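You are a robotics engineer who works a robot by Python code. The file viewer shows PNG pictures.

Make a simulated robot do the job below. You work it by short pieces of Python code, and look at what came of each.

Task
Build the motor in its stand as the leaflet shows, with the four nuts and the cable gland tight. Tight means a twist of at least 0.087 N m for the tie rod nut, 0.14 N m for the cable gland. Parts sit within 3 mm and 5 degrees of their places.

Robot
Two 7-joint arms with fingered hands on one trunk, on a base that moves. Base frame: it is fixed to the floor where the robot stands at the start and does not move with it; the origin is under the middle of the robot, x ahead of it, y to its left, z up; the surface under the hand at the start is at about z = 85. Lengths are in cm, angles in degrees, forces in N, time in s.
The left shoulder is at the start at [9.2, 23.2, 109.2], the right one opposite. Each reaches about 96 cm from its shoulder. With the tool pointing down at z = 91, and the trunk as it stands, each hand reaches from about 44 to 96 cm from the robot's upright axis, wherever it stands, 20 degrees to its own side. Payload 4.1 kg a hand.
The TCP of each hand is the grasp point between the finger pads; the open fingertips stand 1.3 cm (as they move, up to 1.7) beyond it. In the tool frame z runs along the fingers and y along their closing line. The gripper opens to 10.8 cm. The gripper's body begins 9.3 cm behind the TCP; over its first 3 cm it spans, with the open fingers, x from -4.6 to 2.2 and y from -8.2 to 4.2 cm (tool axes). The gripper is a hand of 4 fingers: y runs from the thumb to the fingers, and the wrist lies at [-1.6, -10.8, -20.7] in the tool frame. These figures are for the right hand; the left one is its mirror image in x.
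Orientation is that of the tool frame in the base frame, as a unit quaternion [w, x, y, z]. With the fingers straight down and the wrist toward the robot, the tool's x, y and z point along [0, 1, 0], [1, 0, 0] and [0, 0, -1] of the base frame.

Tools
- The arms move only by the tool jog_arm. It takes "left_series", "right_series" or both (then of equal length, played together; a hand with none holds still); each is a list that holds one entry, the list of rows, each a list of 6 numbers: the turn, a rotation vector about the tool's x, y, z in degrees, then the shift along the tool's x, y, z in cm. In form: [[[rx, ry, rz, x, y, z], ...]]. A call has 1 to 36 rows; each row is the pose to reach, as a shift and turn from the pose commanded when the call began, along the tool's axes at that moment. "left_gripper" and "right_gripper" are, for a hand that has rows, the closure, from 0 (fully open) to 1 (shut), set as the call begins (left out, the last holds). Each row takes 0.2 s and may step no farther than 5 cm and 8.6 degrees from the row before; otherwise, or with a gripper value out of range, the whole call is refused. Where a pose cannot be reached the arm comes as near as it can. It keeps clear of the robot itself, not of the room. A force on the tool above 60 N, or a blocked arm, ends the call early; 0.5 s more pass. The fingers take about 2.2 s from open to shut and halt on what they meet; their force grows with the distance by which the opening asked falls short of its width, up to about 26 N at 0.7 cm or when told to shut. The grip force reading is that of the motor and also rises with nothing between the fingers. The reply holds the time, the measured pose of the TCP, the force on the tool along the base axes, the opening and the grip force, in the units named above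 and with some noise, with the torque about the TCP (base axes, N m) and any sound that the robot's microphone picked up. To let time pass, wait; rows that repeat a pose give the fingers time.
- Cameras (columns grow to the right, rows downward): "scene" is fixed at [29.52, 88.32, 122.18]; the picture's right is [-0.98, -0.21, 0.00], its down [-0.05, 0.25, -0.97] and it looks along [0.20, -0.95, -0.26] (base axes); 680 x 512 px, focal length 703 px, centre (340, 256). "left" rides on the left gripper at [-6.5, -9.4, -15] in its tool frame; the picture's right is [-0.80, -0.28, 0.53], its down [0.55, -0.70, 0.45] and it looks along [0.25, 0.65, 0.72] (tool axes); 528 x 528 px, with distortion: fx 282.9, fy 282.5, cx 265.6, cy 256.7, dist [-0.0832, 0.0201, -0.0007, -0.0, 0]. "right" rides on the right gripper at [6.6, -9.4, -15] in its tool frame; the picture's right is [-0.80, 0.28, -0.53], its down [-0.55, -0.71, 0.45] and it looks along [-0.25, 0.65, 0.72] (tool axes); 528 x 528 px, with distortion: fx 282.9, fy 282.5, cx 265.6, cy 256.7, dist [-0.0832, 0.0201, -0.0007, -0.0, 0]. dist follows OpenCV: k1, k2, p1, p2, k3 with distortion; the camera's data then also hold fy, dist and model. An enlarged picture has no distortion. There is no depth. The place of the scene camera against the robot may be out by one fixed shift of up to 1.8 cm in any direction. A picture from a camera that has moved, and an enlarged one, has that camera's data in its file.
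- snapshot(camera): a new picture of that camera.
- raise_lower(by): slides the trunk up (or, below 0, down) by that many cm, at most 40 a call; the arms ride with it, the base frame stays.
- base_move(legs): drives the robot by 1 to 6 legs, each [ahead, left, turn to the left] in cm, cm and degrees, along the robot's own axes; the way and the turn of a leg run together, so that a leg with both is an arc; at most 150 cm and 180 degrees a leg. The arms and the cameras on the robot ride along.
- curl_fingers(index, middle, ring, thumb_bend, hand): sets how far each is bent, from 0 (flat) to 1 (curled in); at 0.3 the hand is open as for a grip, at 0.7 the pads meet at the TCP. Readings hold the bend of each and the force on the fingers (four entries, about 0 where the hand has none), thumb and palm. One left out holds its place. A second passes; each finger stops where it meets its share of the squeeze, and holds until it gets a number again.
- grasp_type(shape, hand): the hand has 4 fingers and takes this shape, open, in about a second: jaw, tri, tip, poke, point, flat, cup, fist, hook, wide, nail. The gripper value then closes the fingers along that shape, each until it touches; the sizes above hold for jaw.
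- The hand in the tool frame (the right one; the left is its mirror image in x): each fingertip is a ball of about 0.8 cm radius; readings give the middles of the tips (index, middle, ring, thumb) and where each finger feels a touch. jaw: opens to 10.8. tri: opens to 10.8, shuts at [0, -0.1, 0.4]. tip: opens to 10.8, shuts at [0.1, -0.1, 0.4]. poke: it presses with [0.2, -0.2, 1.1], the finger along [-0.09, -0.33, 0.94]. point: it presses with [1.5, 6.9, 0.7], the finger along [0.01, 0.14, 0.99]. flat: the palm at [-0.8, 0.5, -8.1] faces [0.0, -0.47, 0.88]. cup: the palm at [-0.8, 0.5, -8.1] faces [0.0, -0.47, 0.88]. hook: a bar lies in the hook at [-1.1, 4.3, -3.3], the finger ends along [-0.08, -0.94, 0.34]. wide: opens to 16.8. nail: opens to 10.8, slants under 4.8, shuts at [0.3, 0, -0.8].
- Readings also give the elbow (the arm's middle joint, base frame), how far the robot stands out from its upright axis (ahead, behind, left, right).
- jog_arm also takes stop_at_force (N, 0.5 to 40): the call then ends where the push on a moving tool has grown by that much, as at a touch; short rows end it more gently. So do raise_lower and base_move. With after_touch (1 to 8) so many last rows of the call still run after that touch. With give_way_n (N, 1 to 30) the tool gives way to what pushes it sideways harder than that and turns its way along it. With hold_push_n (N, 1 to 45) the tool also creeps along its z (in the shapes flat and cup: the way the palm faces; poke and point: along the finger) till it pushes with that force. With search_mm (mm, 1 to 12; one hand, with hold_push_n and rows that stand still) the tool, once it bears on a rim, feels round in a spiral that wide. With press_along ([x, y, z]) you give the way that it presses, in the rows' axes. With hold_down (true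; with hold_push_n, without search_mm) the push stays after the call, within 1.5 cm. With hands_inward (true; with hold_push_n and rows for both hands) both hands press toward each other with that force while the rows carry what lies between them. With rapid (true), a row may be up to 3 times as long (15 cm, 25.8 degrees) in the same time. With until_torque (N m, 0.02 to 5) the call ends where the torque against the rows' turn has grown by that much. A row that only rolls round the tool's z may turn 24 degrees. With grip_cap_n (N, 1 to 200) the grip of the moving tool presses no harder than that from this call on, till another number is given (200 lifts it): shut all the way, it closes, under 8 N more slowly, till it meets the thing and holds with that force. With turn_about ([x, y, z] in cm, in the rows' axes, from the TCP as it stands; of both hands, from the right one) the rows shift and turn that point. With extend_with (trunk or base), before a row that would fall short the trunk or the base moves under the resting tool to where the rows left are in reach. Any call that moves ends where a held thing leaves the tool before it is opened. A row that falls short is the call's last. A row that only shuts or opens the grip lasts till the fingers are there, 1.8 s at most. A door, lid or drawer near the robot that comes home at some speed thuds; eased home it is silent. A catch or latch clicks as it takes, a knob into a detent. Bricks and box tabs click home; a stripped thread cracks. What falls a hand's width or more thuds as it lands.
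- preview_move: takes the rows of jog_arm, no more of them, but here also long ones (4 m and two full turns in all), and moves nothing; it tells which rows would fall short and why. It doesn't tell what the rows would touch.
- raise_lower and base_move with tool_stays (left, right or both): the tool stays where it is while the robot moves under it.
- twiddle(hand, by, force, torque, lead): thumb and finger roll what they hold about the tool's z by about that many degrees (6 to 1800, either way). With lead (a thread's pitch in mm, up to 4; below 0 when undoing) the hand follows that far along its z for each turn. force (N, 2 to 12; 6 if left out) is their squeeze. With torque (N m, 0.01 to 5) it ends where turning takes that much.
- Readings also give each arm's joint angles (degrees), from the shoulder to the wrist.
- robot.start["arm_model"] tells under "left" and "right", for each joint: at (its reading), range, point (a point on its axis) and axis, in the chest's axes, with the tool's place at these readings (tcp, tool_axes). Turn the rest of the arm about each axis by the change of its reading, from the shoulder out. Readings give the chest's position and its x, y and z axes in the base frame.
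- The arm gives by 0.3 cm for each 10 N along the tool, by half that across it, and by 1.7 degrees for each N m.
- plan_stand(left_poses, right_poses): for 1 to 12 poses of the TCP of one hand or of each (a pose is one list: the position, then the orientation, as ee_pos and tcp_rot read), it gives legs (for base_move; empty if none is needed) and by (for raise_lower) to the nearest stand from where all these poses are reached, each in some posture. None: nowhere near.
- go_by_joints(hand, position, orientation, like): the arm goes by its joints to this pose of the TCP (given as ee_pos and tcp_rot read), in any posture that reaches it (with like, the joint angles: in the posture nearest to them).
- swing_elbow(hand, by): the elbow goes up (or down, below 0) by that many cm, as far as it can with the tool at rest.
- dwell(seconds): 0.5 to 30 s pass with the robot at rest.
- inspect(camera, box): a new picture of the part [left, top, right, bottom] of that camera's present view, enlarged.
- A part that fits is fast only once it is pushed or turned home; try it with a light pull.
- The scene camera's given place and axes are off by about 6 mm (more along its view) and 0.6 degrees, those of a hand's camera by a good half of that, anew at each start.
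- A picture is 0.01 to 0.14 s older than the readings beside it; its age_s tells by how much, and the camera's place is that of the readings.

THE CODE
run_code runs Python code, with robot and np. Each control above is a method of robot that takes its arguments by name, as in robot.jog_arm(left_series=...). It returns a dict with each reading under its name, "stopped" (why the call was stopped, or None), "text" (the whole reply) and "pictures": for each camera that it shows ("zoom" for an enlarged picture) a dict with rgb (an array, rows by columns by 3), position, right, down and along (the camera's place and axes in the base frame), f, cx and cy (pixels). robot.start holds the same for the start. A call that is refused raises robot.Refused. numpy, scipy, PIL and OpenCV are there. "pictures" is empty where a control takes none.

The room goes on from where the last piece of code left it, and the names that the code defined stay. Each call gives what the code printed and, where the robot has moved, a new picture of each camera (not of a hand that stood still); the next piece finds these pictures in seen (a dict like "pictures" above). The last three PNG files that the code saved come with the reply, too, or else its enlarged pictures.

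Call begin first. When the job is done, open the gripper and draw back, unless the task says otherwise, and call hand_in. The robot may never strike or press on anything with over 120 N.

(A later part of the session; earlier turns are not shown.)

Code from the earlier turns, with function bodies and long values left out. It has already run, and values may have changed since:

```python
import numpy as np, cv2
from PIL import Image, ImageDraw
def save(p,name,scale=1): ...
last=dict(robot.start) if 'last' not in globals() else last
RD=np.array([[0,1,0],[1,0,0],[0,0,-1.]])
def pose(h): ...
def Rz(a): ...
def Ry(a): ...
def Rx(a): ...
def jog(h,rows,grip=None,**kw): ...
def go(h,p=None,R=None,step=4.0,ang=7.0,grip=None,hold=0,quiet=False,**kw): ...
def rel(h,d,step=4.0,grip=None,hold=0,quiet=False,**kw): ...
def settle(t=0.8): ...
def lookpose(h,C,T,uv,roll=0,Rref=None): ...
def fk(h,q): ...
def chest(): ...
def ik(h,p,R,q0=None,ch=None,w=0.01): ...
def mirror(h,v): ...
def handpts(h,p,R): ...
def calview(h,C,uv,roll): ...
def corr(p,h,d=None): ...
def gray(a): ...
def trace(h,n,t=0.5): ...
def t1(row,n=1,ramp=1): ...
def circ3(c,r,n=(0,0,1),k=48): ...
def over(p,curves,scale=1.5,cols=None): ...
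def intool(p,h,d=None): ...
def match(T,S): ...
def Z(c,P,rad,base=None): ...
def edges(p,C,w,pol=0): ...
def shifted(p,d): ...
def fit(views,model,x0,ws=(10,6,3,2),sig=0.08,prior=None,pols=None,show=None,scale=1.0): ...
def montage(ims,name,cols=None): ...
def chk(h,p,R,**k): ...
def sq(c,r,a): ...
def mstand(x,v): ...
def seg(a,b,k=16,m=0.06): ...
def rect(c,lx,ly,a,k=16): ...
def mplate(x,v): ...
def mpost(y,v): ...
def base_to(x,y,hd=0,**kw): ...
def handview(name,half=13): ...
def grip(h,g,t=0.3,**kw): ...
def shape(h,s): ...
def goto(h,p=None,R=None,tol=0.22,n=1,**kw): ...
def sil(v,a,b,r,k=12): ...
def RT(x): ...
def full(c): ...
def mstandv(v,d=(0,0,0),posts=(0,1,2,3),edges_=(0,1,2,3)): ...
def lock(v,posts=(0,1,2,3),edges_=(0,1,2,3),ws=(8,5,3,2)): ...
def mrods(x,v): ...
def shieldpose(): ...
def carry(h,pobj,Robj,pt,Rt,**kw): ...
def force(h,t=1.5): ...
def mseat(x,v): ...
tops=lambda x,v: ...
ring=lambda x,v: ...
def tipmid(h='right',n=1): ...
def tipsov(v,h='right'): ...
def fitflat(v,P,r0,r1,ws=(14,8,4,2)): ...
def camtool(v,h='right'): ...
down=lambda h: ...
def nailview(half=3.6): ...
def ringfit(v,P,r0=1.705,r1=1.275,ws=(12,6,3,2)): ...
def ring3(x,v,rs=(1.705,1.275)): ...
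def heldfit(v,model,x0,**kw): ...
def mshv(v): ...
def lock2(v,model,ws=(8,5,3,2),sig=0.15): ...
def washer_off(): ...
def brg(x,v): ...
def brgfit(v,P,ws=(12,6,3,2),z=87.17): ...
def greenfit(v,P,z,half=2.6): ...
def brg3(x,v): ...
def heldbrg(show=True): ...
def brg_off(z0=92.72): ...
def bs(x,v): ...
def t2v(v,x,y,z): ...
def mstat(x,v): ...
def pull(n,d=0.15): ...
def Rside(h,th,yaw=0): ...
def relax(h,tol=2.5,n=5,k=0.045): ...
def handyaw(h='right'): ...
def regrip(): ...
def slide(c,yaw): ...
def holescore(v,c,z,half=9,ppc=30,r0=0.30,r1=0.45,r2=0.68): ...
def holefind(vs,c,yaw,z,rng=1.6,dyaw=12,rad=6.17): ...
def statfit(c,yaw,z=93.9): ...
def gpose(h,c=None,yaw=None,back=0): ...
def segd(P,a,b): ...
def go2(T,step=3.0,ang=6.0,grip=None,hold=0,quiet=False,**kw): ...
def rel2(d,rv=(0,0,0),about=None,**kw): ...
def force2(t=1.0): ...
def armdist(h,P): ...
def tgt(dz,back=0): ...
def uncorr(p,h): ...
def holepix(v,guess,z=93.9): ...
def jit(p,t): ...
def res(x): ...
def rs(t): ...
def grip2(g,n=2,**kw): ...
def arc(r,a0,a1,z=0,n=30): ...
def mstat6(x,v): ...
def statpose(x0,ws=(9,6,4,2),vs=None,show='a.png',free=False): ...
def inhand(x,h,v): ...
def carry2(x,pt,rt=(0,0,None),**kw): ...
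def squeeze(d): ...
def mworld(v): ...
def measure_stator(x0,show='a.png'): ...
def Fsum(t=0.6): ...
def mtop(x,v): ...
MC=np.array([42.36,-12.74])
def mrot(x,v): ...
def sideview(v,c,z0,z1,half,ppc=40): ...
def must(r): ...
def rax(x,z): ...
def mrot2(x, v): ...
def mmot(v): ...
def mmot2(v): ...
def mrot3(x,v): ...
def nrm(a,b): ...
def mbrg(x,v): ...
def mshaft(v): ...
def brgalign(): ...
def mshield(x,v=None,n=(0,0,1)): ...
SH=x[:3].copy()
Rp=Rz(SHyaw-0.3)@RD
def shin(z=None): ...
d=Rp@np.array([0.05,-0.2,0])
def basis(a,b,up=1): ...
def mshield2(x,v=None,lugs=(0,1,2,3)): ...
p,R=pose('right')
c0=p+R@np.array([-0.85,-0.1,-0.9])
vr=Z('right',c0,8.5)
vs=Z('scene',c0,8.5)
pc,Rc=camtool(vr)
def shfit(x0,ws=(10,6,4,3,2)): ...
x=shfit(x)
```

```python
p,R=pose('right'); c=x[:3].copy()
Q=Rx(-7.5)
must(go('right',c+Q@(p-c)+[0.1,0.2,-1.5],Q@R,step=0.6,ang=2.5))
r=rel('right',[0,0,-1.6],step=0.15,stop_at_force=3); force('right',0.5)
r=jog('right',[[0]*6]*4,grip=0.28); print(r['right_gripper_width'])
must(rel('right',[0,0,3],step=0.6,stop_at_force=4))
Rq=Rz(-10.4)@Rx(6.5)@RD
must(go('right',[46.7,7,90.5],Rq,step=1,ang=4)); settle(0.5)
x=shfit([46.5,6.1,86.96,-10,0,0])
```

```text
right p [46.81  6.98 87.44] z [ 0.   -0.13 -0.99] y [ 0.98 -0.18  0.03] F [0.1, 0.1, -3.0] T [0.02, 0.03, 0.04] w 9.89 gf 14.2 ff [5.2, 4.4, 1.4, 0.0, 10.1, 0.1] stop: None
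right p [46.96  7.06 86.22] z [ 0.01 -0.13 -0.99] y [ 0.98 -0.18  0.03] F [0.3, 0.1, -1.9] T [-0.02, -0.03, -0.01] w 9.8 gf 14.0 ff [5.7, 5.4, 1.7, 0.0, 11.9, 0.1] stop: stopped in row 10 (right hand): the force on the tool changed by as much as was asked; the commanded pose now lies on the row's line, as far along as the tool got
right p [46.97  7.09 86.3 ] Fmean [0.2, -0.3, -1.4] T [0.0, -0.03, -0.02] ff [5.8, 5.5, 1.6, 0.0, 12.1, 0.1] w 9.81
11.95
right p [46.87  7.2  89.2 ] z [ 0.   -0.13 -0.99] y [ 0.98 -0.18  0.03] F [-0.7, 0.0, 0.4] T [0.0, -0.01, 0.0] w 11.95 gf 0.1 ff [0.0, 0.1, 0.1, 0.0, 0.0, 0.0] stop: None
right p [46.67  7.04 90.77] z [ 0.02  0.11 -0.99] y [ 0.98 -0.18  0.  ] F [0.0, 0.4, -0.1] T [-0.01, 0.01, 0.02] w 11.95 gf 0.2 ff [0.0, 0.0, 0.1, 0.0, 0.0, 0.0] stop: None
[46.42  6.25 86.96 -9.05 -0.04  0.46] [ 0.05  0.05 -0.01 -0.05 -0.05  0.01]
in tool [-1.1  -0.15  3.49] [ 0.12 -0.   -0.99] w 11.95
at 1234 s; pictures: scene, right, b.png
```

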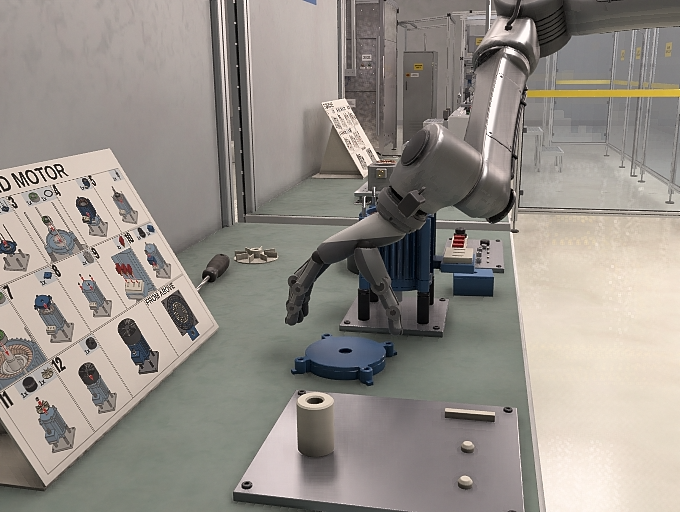

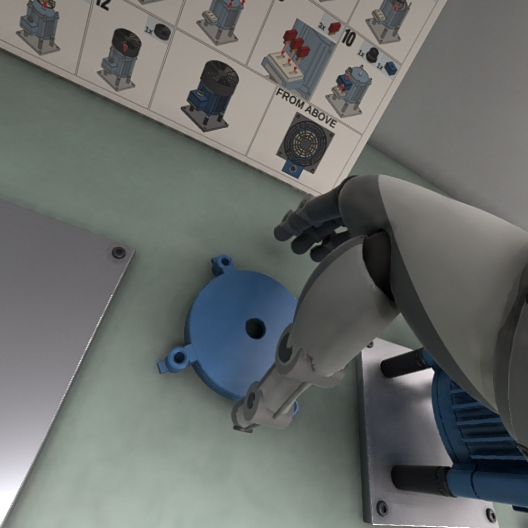

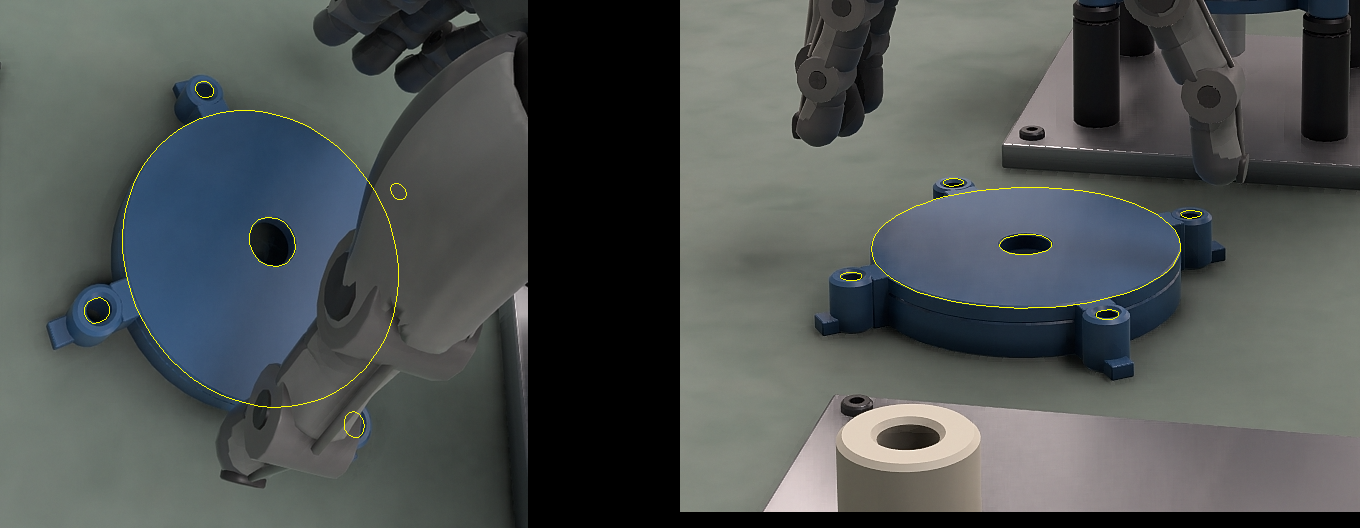

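```python
SH=x[:3].copy(); SHyaw=x[3]
Rq=Rz(SHyaw-0.3)@Ry(-1.2)@Rx(6.5)@RD
pp=SH+[0,0,-0.9]-Rq@np.array([-0.85,-0.1,0.3]); print(pp)
must(go('right',pp+[0,0,2.2],Rq,step=1)); grip('right',0.31)
r=go('right',pp+[0,0,-0.6],Rq,step=0.2,stop_at_force=2.5); force('right',0.5)
must(rel('right',[0,0,0.25],step=0.2)); settle(0.5); print(pose('right')[0])
r=jog('right',[[0]*6]*8,grip=1.0,grip_cap_n=14); force('right',0.8); print(last['right_fingertips'],last['right_touch'])
must(rel('right',[0,0,3.0],step=0.3)); force('right',1.0); print(last['right_fingertips'],last['right_touch'])
x=shfit([SH[0],SH[1],SH[2]+2.8,SHyaw,0,0])
```

```text
[46.64  7.04 86.46]
right p [46.51  6.85 88.44] z [ 0.04  0.1  -0.99] y [ 0.99 -0.17  0.02] F [-0.3, -0.6, -0.1] T [-0.02, -0.02, -0.03] w 11.95 gf 0.2 ff [0.0, 0.0, 0.0, 0.0, 0.0, 0.0] stop: None
grip 0.31 w 11.62 gf 0.1 ff [0.0, 0.0, 0.1, 0.1, 0.1, 0.1] tips [[0.88, 6.57, 0.1], [-0.95, 6.61, 0.15], [-2.79, 6.7, -0.21], [-0.83, -6.5, 0.03]] F [0.4, -0.6, -0.7]
right p [46.7   7.12 86.07] z [ 0.04  0.11 -0.99] y [ 0.99 -0.16  0.02] F [0.4, 0.4, -0.3] T [-0.02, -0.03, 0.0] w 11.7 gf 0.0 ff [0.0, 0.5, 0.0, 0.1, 0.2, 0.2] stop: stopped in row 14 (right hand): the force on the tool changed by as much as was asked; the commanded pose now lies on the row's line, as far along as the tool got
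right p [46.7   7.12 86.07] Fmean [0.1, -0.9, 0.7] T [0.02, -0.03, 0.01] ff [0.0, 0.5, 0.0, 0.0, 0.1, 0.0] w 11.7
right p [46.75  7.06 86.36] z [ 0.04  0.11 -0.99] y [ 0.99 -0.17  0.02] F [0.7, 0.3, -0.1] T [0.01, 0.0, -0.02] w 11.67 gf 0.0 ff [0.1, 0.0, 0.0, 0.1, 0.0, 0.0] stop: None
[46.75  7.06 86.38]
right p [46.75  7.11 86.34] Fmean [-0.8, -0.3, 1.7] T [-0.02, -0.07, -0.1] ff [7.0, 6.4, 2.9, 0.0, 14.0, 0.1] w 9.85
[[0.9, 5.14, 0.53], [-1.03, 5.6, 0.39], [-2.76, 5.45, -0.04], [-0.68, -5.91, 0.38]] [[0.73, 4.7, 0.49], [-1.18, 5.34, 0.68], [-2.59, 4.92, 0.01], [-0.81, -5.2, -0.29]]
right p [46.85  7.16 89.25] z [ 0.04  0.11 -0.99] y [ 0.99 -0.17  0.02] F [0.9, -0.7, -2.5] T [-0.01, -0.01, 0.0] w 9.84 gf 13.9 ff [6.9, 4.5, 2.4, 0.1, 13.1, 0.0] stop: None
right p [46.86  7.16 89.21] Fmean [0.5, -0.6, -1.9] T [0.02, -0.01, 0.03] ff [6.6, 4.4, 2.9, 0.0, 13.0, 0.0] w 9.85
[[0.9, 5.03, 0.47], [-0.87, 5.6, 0.37], [-2.68, 5.4, 0.02], [-0.7, -5.95, 0.16]] [[0.75, 4.64, 0.38], [-1.02, 5.0, 0.38], [-2.49, 4.83, 0.03], [-0.83, -5.33, -0.29]]
[46.29  6.11 89.84 -8.18 -0.34 -1.12] [ 0.13  0.03 -0.01 -0.13 -0.03  0.01]
in tool [-0.94 -0.3  -0.75] [ 0.1   0.02 -0.99] w 9.85
at 1248 s; pictures: scene, right, b.png
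```

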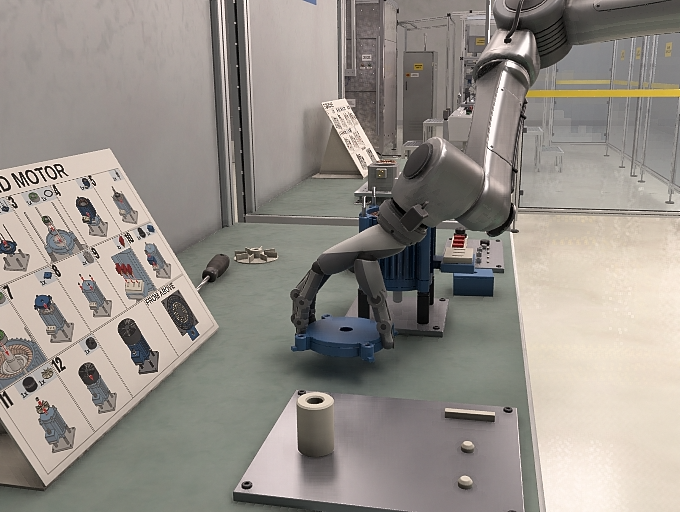

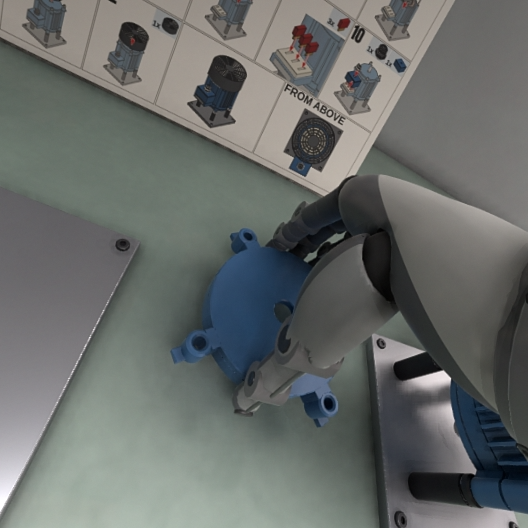

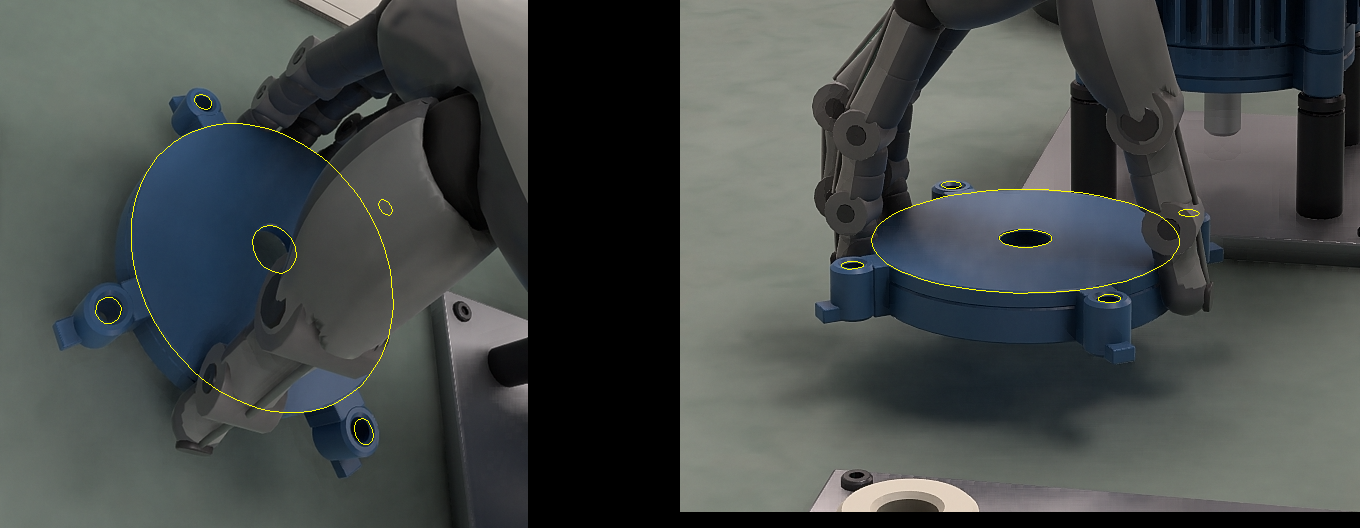

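```python
def align_pose(c,yaw,tx,ty,ct,yawt):
    p,R=pose('right'); Q=Rz(yawt-yaw)@Rx(ty)@Ry(-tx)
    return np.array(ct)+Q@(p-np.array(c)),Q@R
pt,Rt=align_pose(x[:3]+[0.05,0,0],x[3],x[4],x[5],[MC[0],MC[1],110.0],0.3)
print(pt,chk('right',pt,Rt))
p,R=pose('right')
must(go('right',[p[0],p[1],110.5],R,step=2)); must(go('right',pt+[0,0,1],Rt,step=2,ang=3)); must(go('right',pt+[0,0,-0.8],Rt,step=0.6)); settle(0.6)
def mlock(v):
    c=[]
    if v['cam']=='scene':
        for P in sq([MC[0],MC[1],0],6.16,0.3): c+=sil(v,[P[0],P[1],101.9],[P[0],P[1],104.0],0.29,5)+[circ3([P[0],P[1],104.33],0.2,k=6)]
        c+=[np.array([MC[0],MC[1],101.53])+arc(r,20,160) for r in (4.72,)]
    return c
def shalign(x0):
    vs=Z('scene',[MC[0],MC[1],105],9); vr=Z('right',[MC[0],MC[1],104],11)
    vs2=lock2(vs,mlock)
    return vs2,vr
vs2,vr=shalign(None)
montage([over(vs2,mlock(vs2),1.3),over(vr,mmot2(vr),1.3)],'a.png')
```

```text
chk [ 42.72 -11.64 109.34] q [ 75.  75. -83. 123.  50. -58.  83.] e0.00 m21 minz 108.0 elbow [ 10. -41. 135.]
[ 42.72 -11.64 109.34] True
right p [ 46.81   7.22 110.57] z [ 0.04  0.11 -0.99] y [ 0.99 -0.17  0.02] F [0.5, 0.4, -2.2] T [0.02, -0.01, -0.03] w 10.2 gf 14.4 ff [6.4, 4.0, 2.2, 0.0, 11.6, 0.0] stop: None
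right p [ 42.69 -12.03 110.45] z [ 0.02  0.1  -0.99] y [ 1.   -0.02  0.02] F [0.5, 0.7, -2.7] T [0.0, 0.01, -0.03] w 10.19 gf 13.9 ff [6.1, 4.0, 2.2, 0.0, 11.6, 0.1] stop: None
right p [ 42.8  -11.4  108.42] z [ 0.02  0.1  -1.  ] y [ 1.   -0.02  0.02] F [0.9, -0.7, -2.3] T [0.04, 0.0, 0.0] w 10.19 gf 14.3 ff [6.3, 4.0, 2.2, 0.0, 11.5, 0.0] stop: None
lock [-0.05  0.02 -0.03]
at 1256 s; pictures: scene, right, a.png
```

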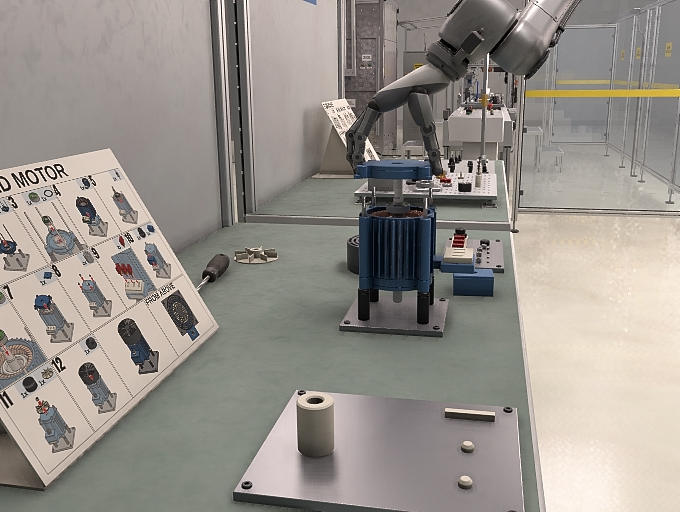

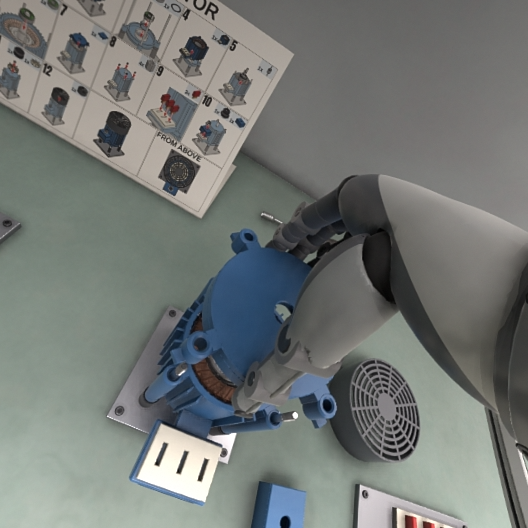

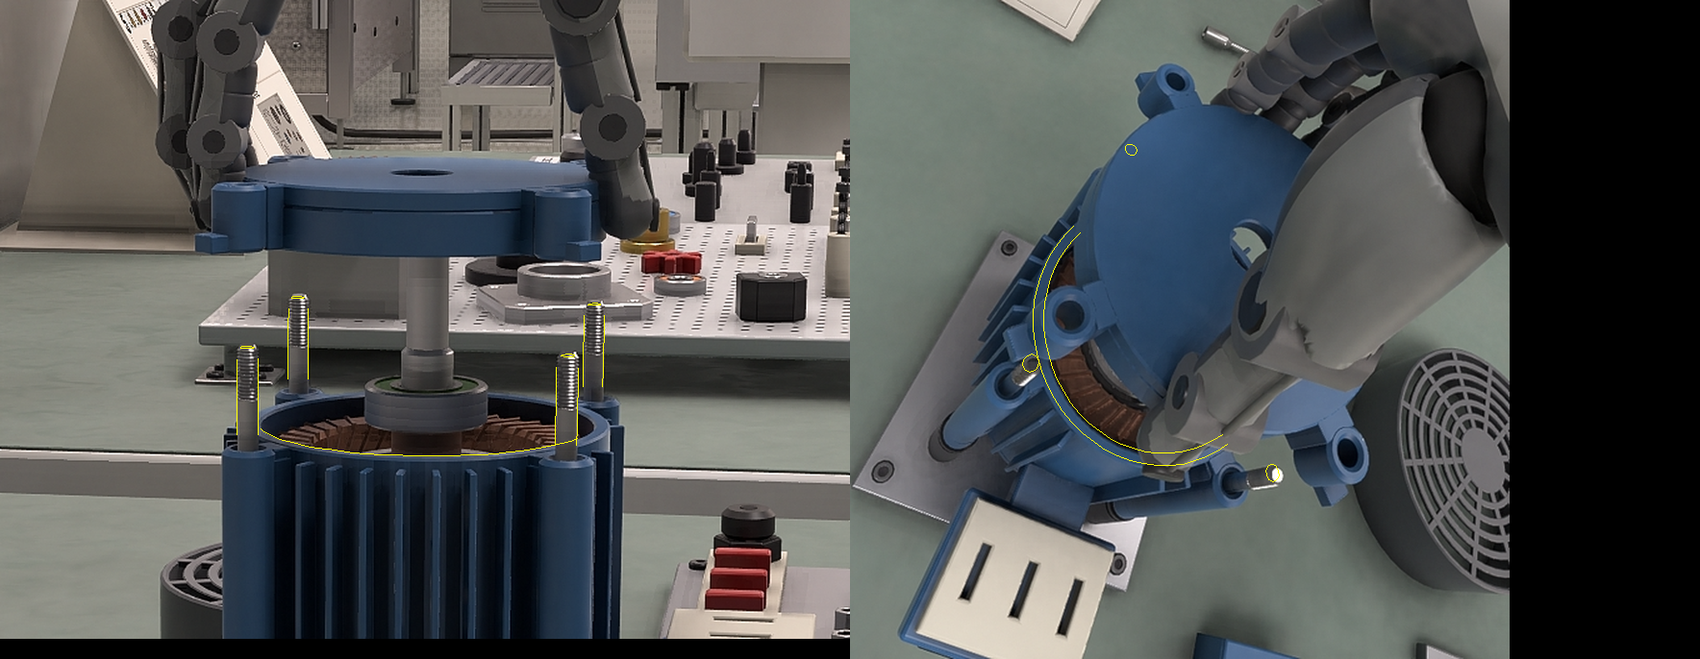

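```python
def rodP(k,z,yaw=0.3,c=None):
    a=np.radians(yaw+45+90*k); c=MC if c is None else c; return np.array([c[0]+6.16*np.cos(a),c[1]+6.16*np.sin(a),z])
def mjoint(x,v):
    n,e1,e2=basis(x[4],x[5]); c0=np.array(x[:3])
    L=lambda k: c0+6.17*(e1*np.cos(np.radians(x[3]+45+90*k))+e2*np.sin(np.radians(x[3]+45+90*k)))
    ring=lambda r,a0,a1,dz=0: np.array([c0+n*dz+r*(e1*np.cos(a)+e2*np.sin(a)) for a in np.radians(np.linspace(a0,a1,24))])
    if v['cam']=='scene':
        c=[]
        for k in range(4): c+=sil(v,rodP(k,101.9),rodP(k,102.9),0.29,5)+sil(v,rodP(k,103),rodP(k,104.0),0.29,4)
        c+=[np.array([MC[0],MC[1],101.53])+arc(4.72,40,140)]
        for k in (0,1): c+=sil(v,L(k)-n*1.1,L(k)-n*0.2,0.79,6)
        c+=[ring(5.15,60,120,-1.72),ring(5.15,60,120,-0.53),circ3(c0,0.87,n,k=16),ring(5.1,235,305)]
    else:
        c=[np.array([MC[0],MC[1],101.53])+arc(r,135,178) for r in (4.72,5.1)]
        for k in (1,2): c+=[circ3(rodP(k,104.33),0.25,k=10)]+sil(v,rodP(k,102),rodP(k,103.8),0.29,5)
        c+=[ring(5.1,15,170)]+[circ3(L(k),0.36,n,k=14) for k in (0,1,2)]+[ring(0.87,0,150)]
    return c
def shalign(x0,ws=(8,5,3,2)):
    vs=Z('scene',[MC[0],MC[1],105],8.5); vr=Z('right',[MC[0],MC[1],x0[2]-2.5],10.5)
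    x=fit([vs,vr],mjoint,x0,ws=ws,sig=0.2,show='b.png'); print('shield',x,'d',x[:2]-MC[:2],'shifts',fit.shifts.ravel(),'TCP',pose('right')[0])
    return x
x=shalign([MC[0]+0.15,MC[1]+0.15,109.0,0.3,0,0])
```

```text
shield [ 42.5  -12.56 108.88   0.06  -0.6    1.44] d [0.14 0.18] shifts [-0.04 -0.02 -0.04  0.13 -0.   -0.11] TCP [ 42.78 -11.4  108.43]
at 1256 s; pictures: b.png
```

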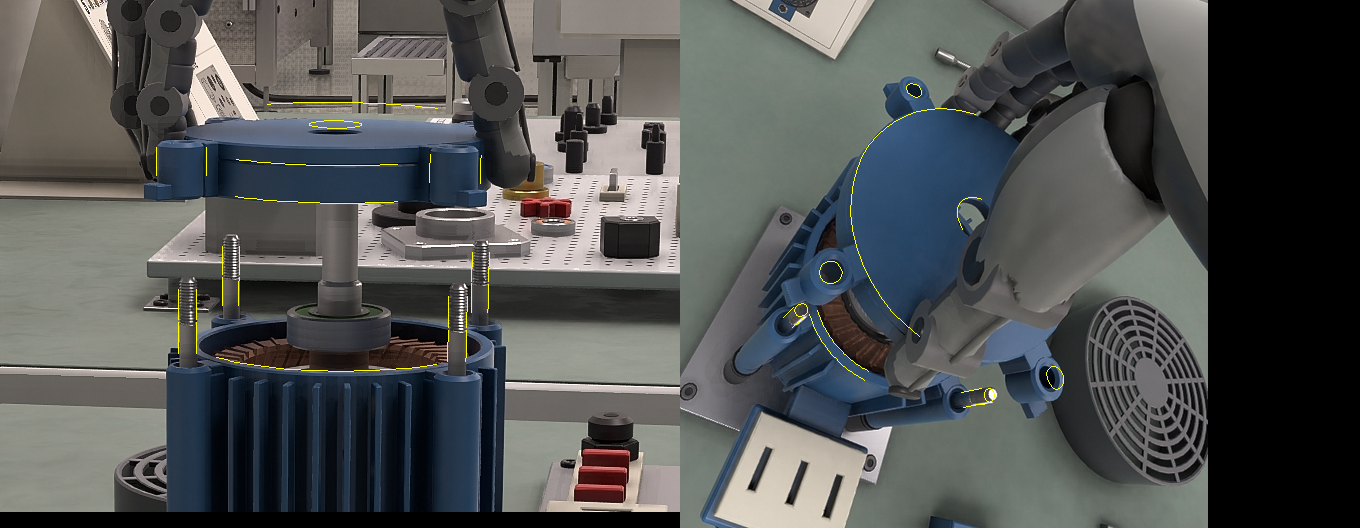

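```python
x=shalign([MC[0]+0.15,MC[1]+0.1,108.68,0.3,-0.5,-2.2],ws=(5,3,2))
```

```text
shield [ 42.54 -12.58 108.63   0.4   -0.76  -1.77] d [0.18 0.16] shifts [-0.04  0.   -0.04  0.12 -0.02 -0.08] TCP [ 42.78 -11.4  108.43]
at 1256 s; pictures: b.png
```

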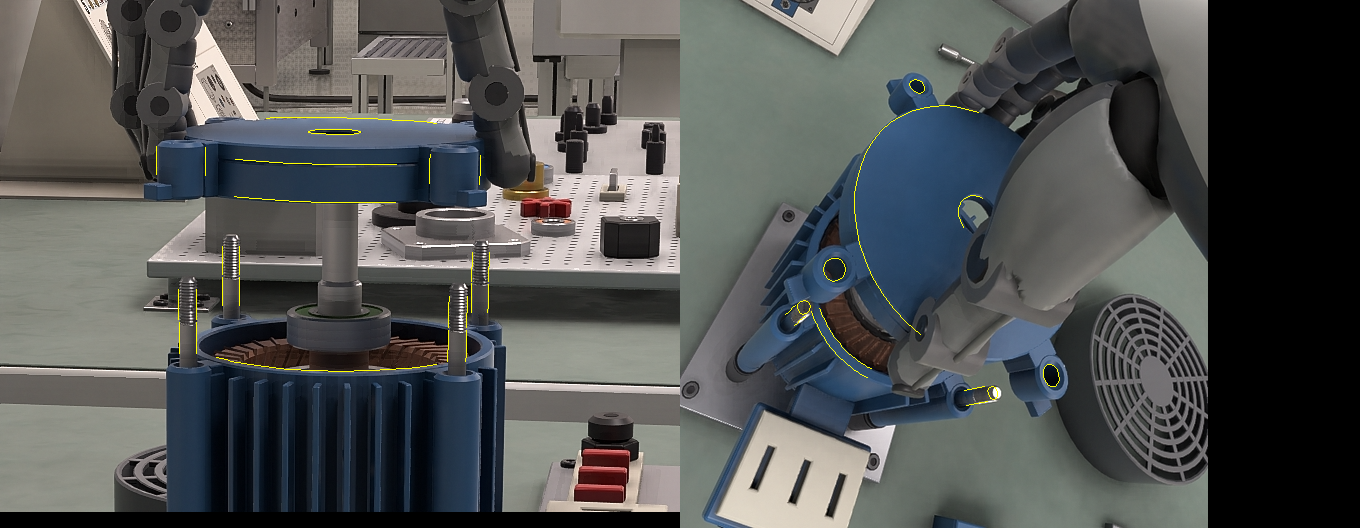

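```python
pt,Rt=align_pose(x[:3],x[3],x[4],x[5],[MC[0],MC[1],107.6],0.3)
must(go('right',pt,Rt,step=0.3,ang=1,stop_at_force=3)); settle(0.5)
x=shalign([MC[0],MC[1],107.6,0.3,0,0],ws=(5,3,2))
```

```text
right p [ 42.56 -11.52 107.45] z [ 0.    0.07 -1.  ] y [ 1.   -0.02 -0.  ] F [0.0, -0.2, -2.9] T [0.04, 0.02, 0.0] w 10.19 gf 13.9 ff [6.2, 4.0, 2.1, 0.0, 11.5, 0.0] stop: None
shield [ 42.32 -12.71 107.75   0.17   0.79  -0.25] d [-0.04  0.03] shifts [-0.04 -0.07 -0.05  0.07 -0.08  0.01] TCP [ 42.55 -11.53 107.46]
at 1257 s; pictures: scene, right, b.png
```

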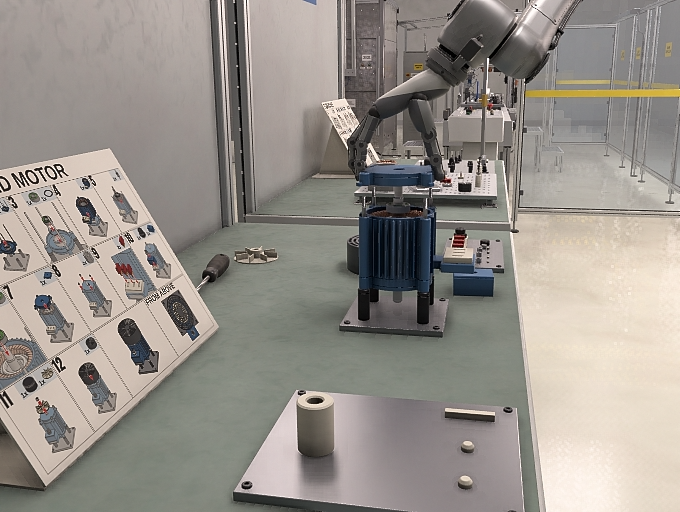

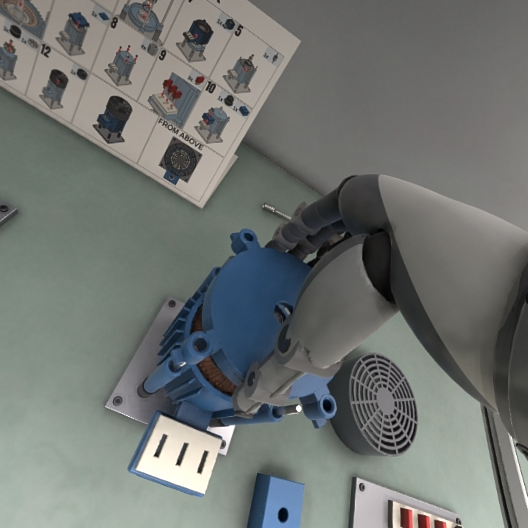

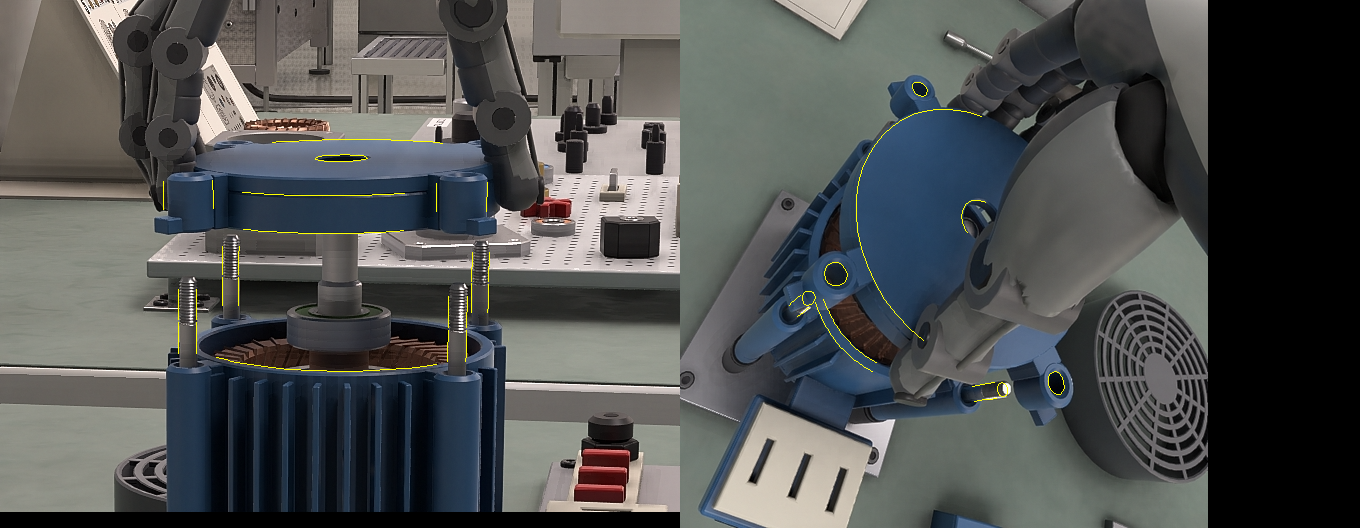

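```python
pt,Rt=align_pose(x[:3],x[3],x[4]*0.7,x[5],[MC[0],MC[1],106.3],0.3)
r=go('right',pt,Rt,step=0.2,ang=1,stop_at_force=3)
if not r['stopped']:
    r=rel('right',[0,0,-3.4],step=0.2,stop_at_force=4)
force('right',0.6)
vs=Z('scene',[MC[0],MC[1],103],7.5); vr=Z('right',[MC[0],MC[1],103],9)
montage([sideview(vs,MC,98,109,8,55),vr['rgb']],'a.png')
```

```text
right p [ 42.52 -11.62 106.01] z [ 0.01  0.06 -1.  ] y [ 1.   -0.02  0.01] F [0.3, -0.3, -3.0] T [-0.02, 0.02, 0.0] w 10.19 gf 13.4 ff [6.6, 4.0, 1.9, 0.0, 11.8, 0.0] stop: None
right p [ 42.58 -11.51 103.28] z [ 0.02  0.06 -1.  ] y [ 1.   -0.01  0.02] F [-7.3, 2.5, 12.4] T [-1.35, -1.04, -0.59] w 9.65 gf 14.1 ff [2.6, 0.0, 0.1, 0.1, 0.0, 0.0] stop: stopped in row 17 (right hand): the force on the tool changed by as much as was asked; the commanded pose now lies on the row's line, as far along as the tool got
right p [ 42.67 -11.56 103.32] Fmean [-1.3, 4.0, 6.0] T [-0.04, 0.04, -0.02] ff [1.0, 1.5, 1.1, 0.0, 4.4, 0.0] w 9.64
at 1264 s; pictures: scene, right, a.png
```

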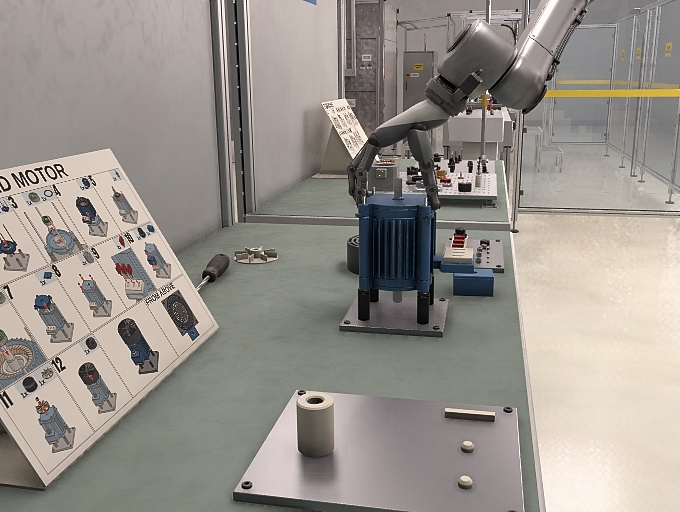

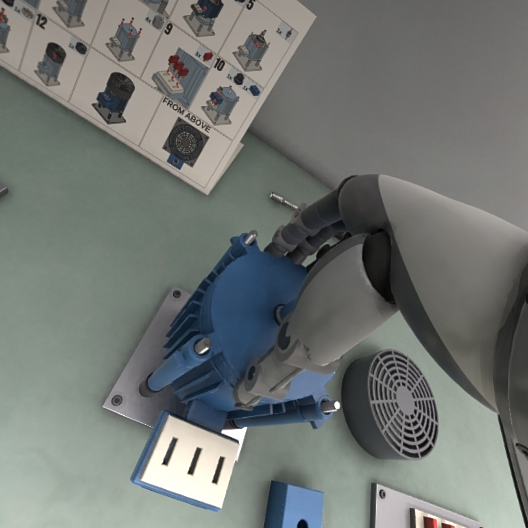

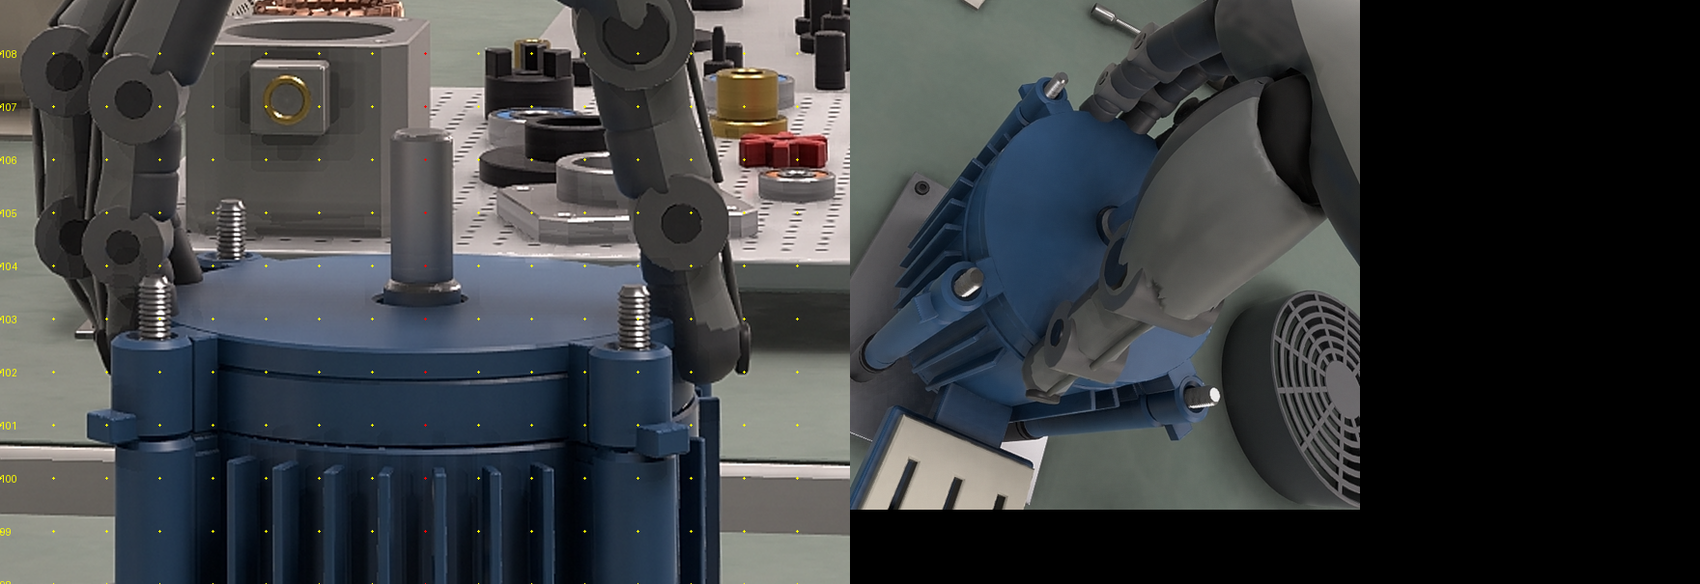

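```python
r=jog('right',[[0]*6]*4,grip=0.27); print(r['right_gripper_width'],r['stopped'],r['right_wrist_force'])
must(rel('right',[0,0,3],step=0.6,stop_at_force=5))
must(go('right',[MC[0]+2,MC[1]-1,119],RD,step=2)); shape('right','tip'); settle(0.5)
vs=Z('scene',[MC[0],MC[1],102],6); vr=Z('right',[MC[0],MC[1],102],9)
vs3=Z('scene',[MC[0],MC[1],92],6)
montage([sideview(vs,MC,98,108,8,55),vr['rgb'],sideview(vs3,MC,86,96,8,55)],'a.png',2)
```

```text
12.3 None [0.2, 0.4, 0.0]
right p [ 42.58 -11.74 105.99] z [ 0.01  0.06 -1.  ] y [ 1.   -0.01  0.01] F [0.8, -0.5, 0.4] T [0.01, 0.0, 0.01] w 12.3 gf 0.1 ff [0.1, 0.0, 0.0, 0.0, 0.0, 0.0] stop: None
right p [ 44.28 -13.63 118.87] z [ 0.  0. -1.] y [1. 0. 0.] F [-0.1, -0.6, -0.2] T [-0.03, 0.03, 0.03] w 12.3 gf 0.0 ff [0.0, 0.0, 0.1, 0.0, 0.0, 0.0] stop: None
at 1272 s; pictures: scene, right, a.png
```

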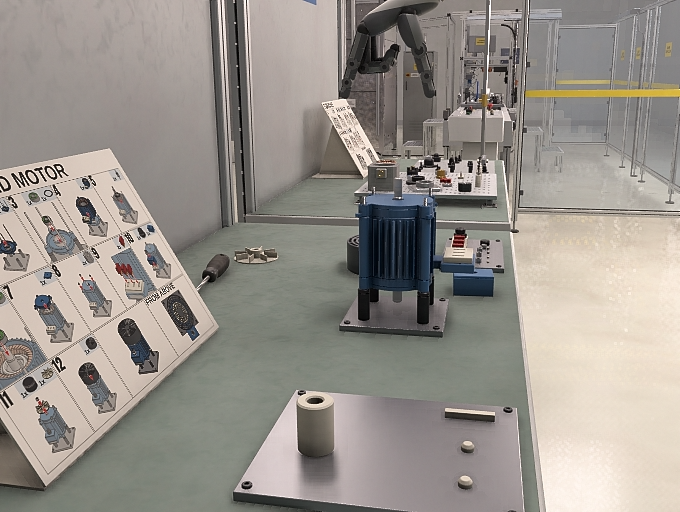

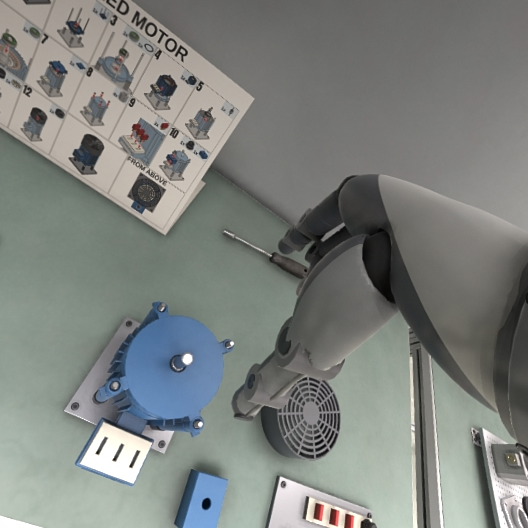

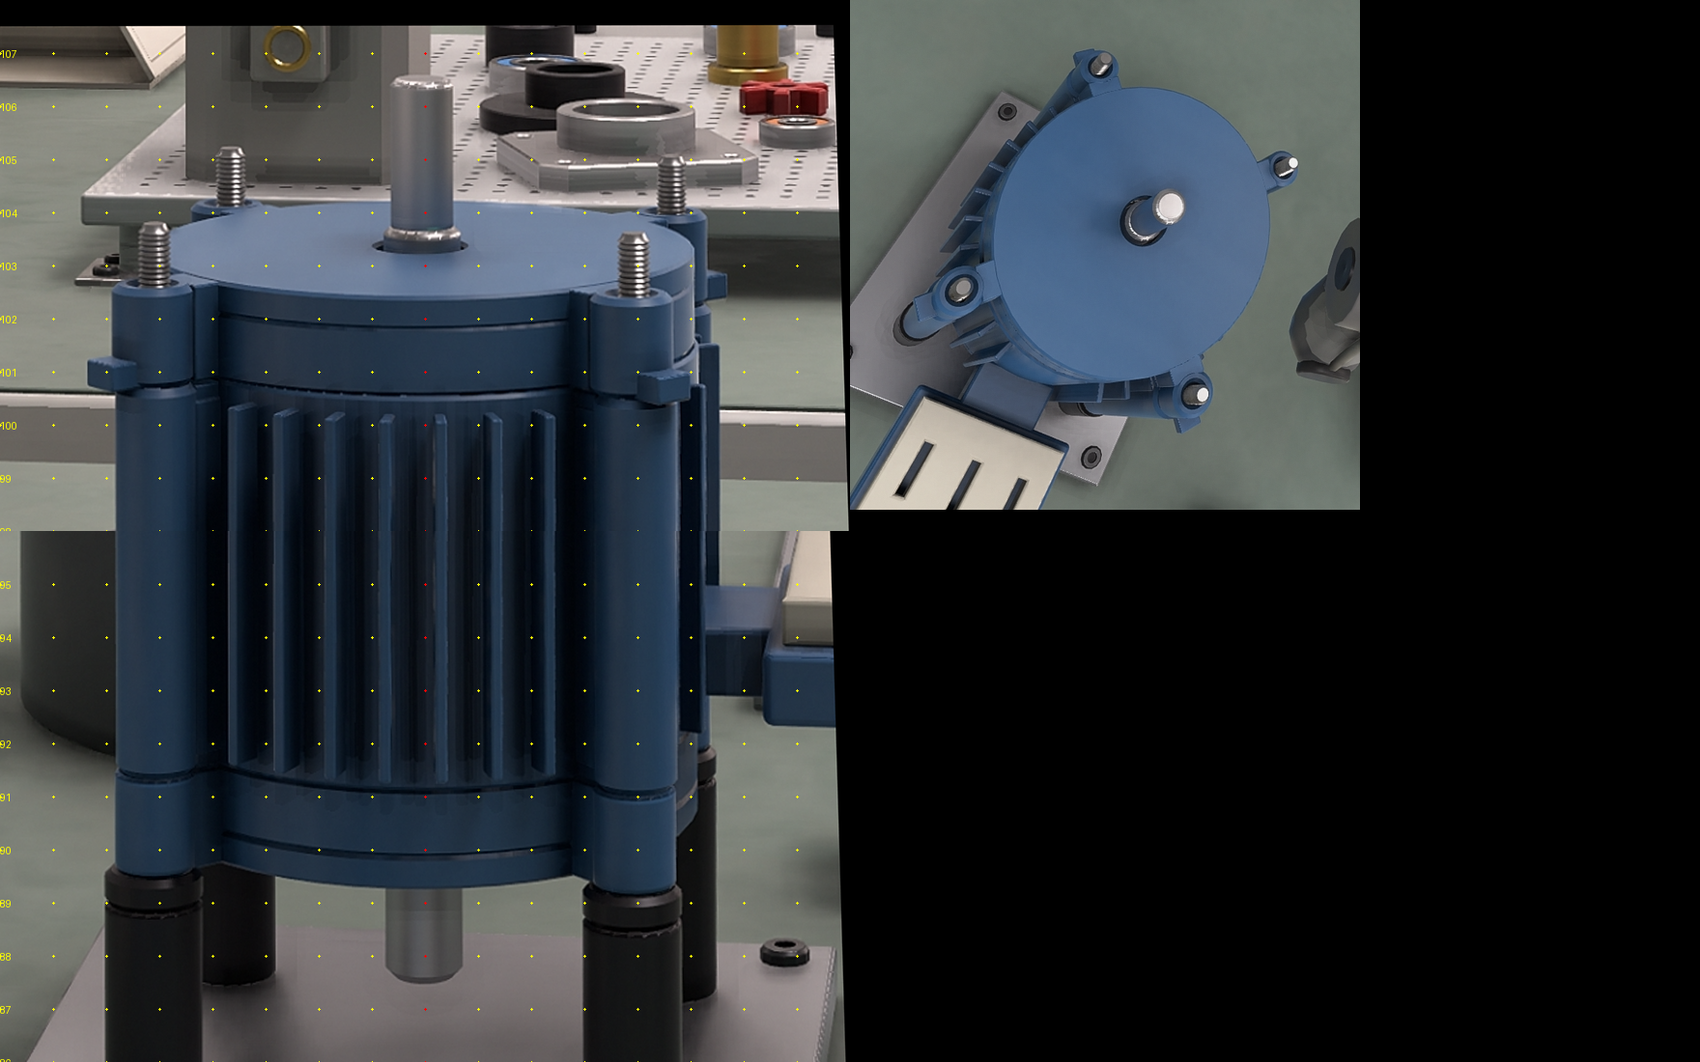

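```python
must(go('right',[52,4,113],RD,step=3)); settle(0.5)
v=full('right'); save(v,'r.png',1.5)
```

```text
right p [ 51.95   4.17 112.99] z [-0.  0. -1.] y [ 1.  0. -0.] F [-0.7, 1.3, 0.1] T [-0.02, 0.01, -0.03] w 10.51 gf 0.1 ff [0.1, 0.0, 0.1, 0.1, 0.0, 0.0] stop: None
at 1275 s; pictures: scene, right, r.png
```

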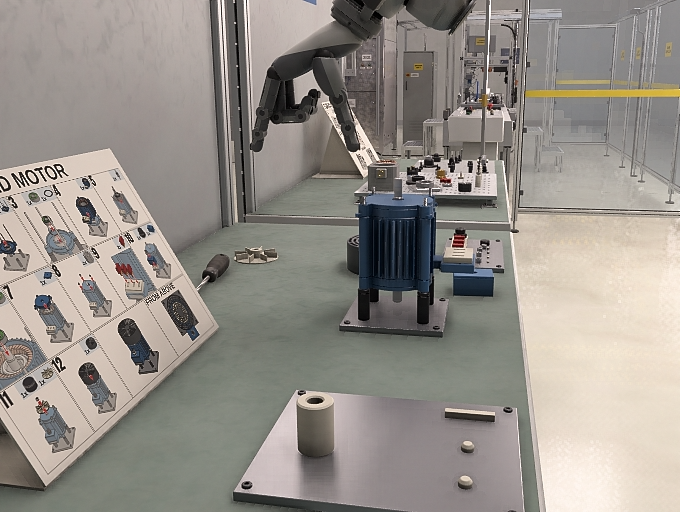

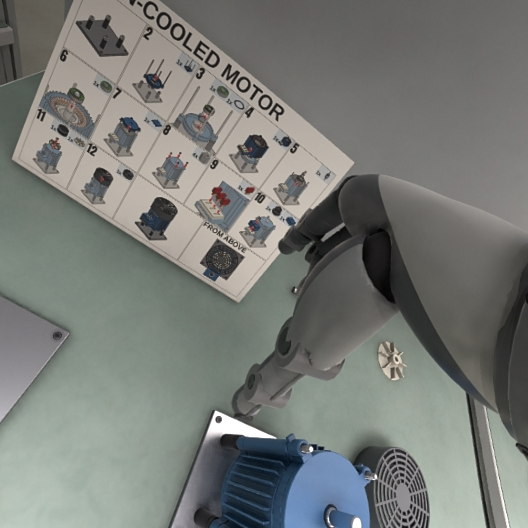

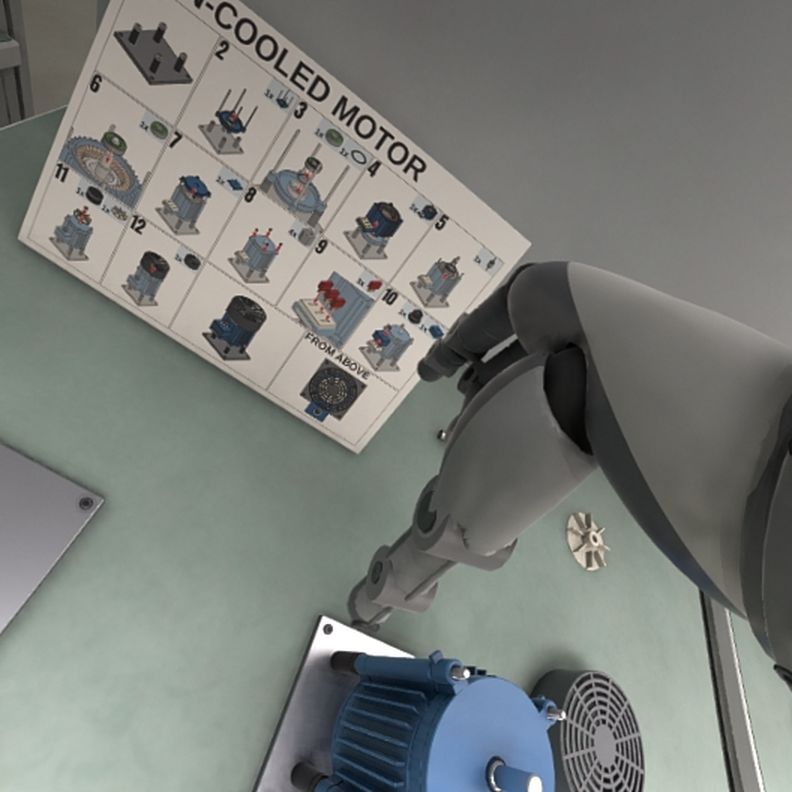

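```python
def zb(cam,u,v_,h):
    r=robot.inspect(camera=cam,box=[int(u-h),int(v_-h),int(u+h),int(v_+h)]); return r['pictures']['zoom']
ims=[]
for (u,v_) in [(180,168),(226,205),(266,226),(55,148),(103,182),(157,216)]:
    z=zb('right',u,v_,36); im=Image.fromarray(np.asarray(z['rgb']).astype(np.uint8)).rotate(28,Image.BICUBIC); ims.append(np.array(im))
montage(ims,'a.png',3)
```

```text
at 1275 s; pictures: a.png
```

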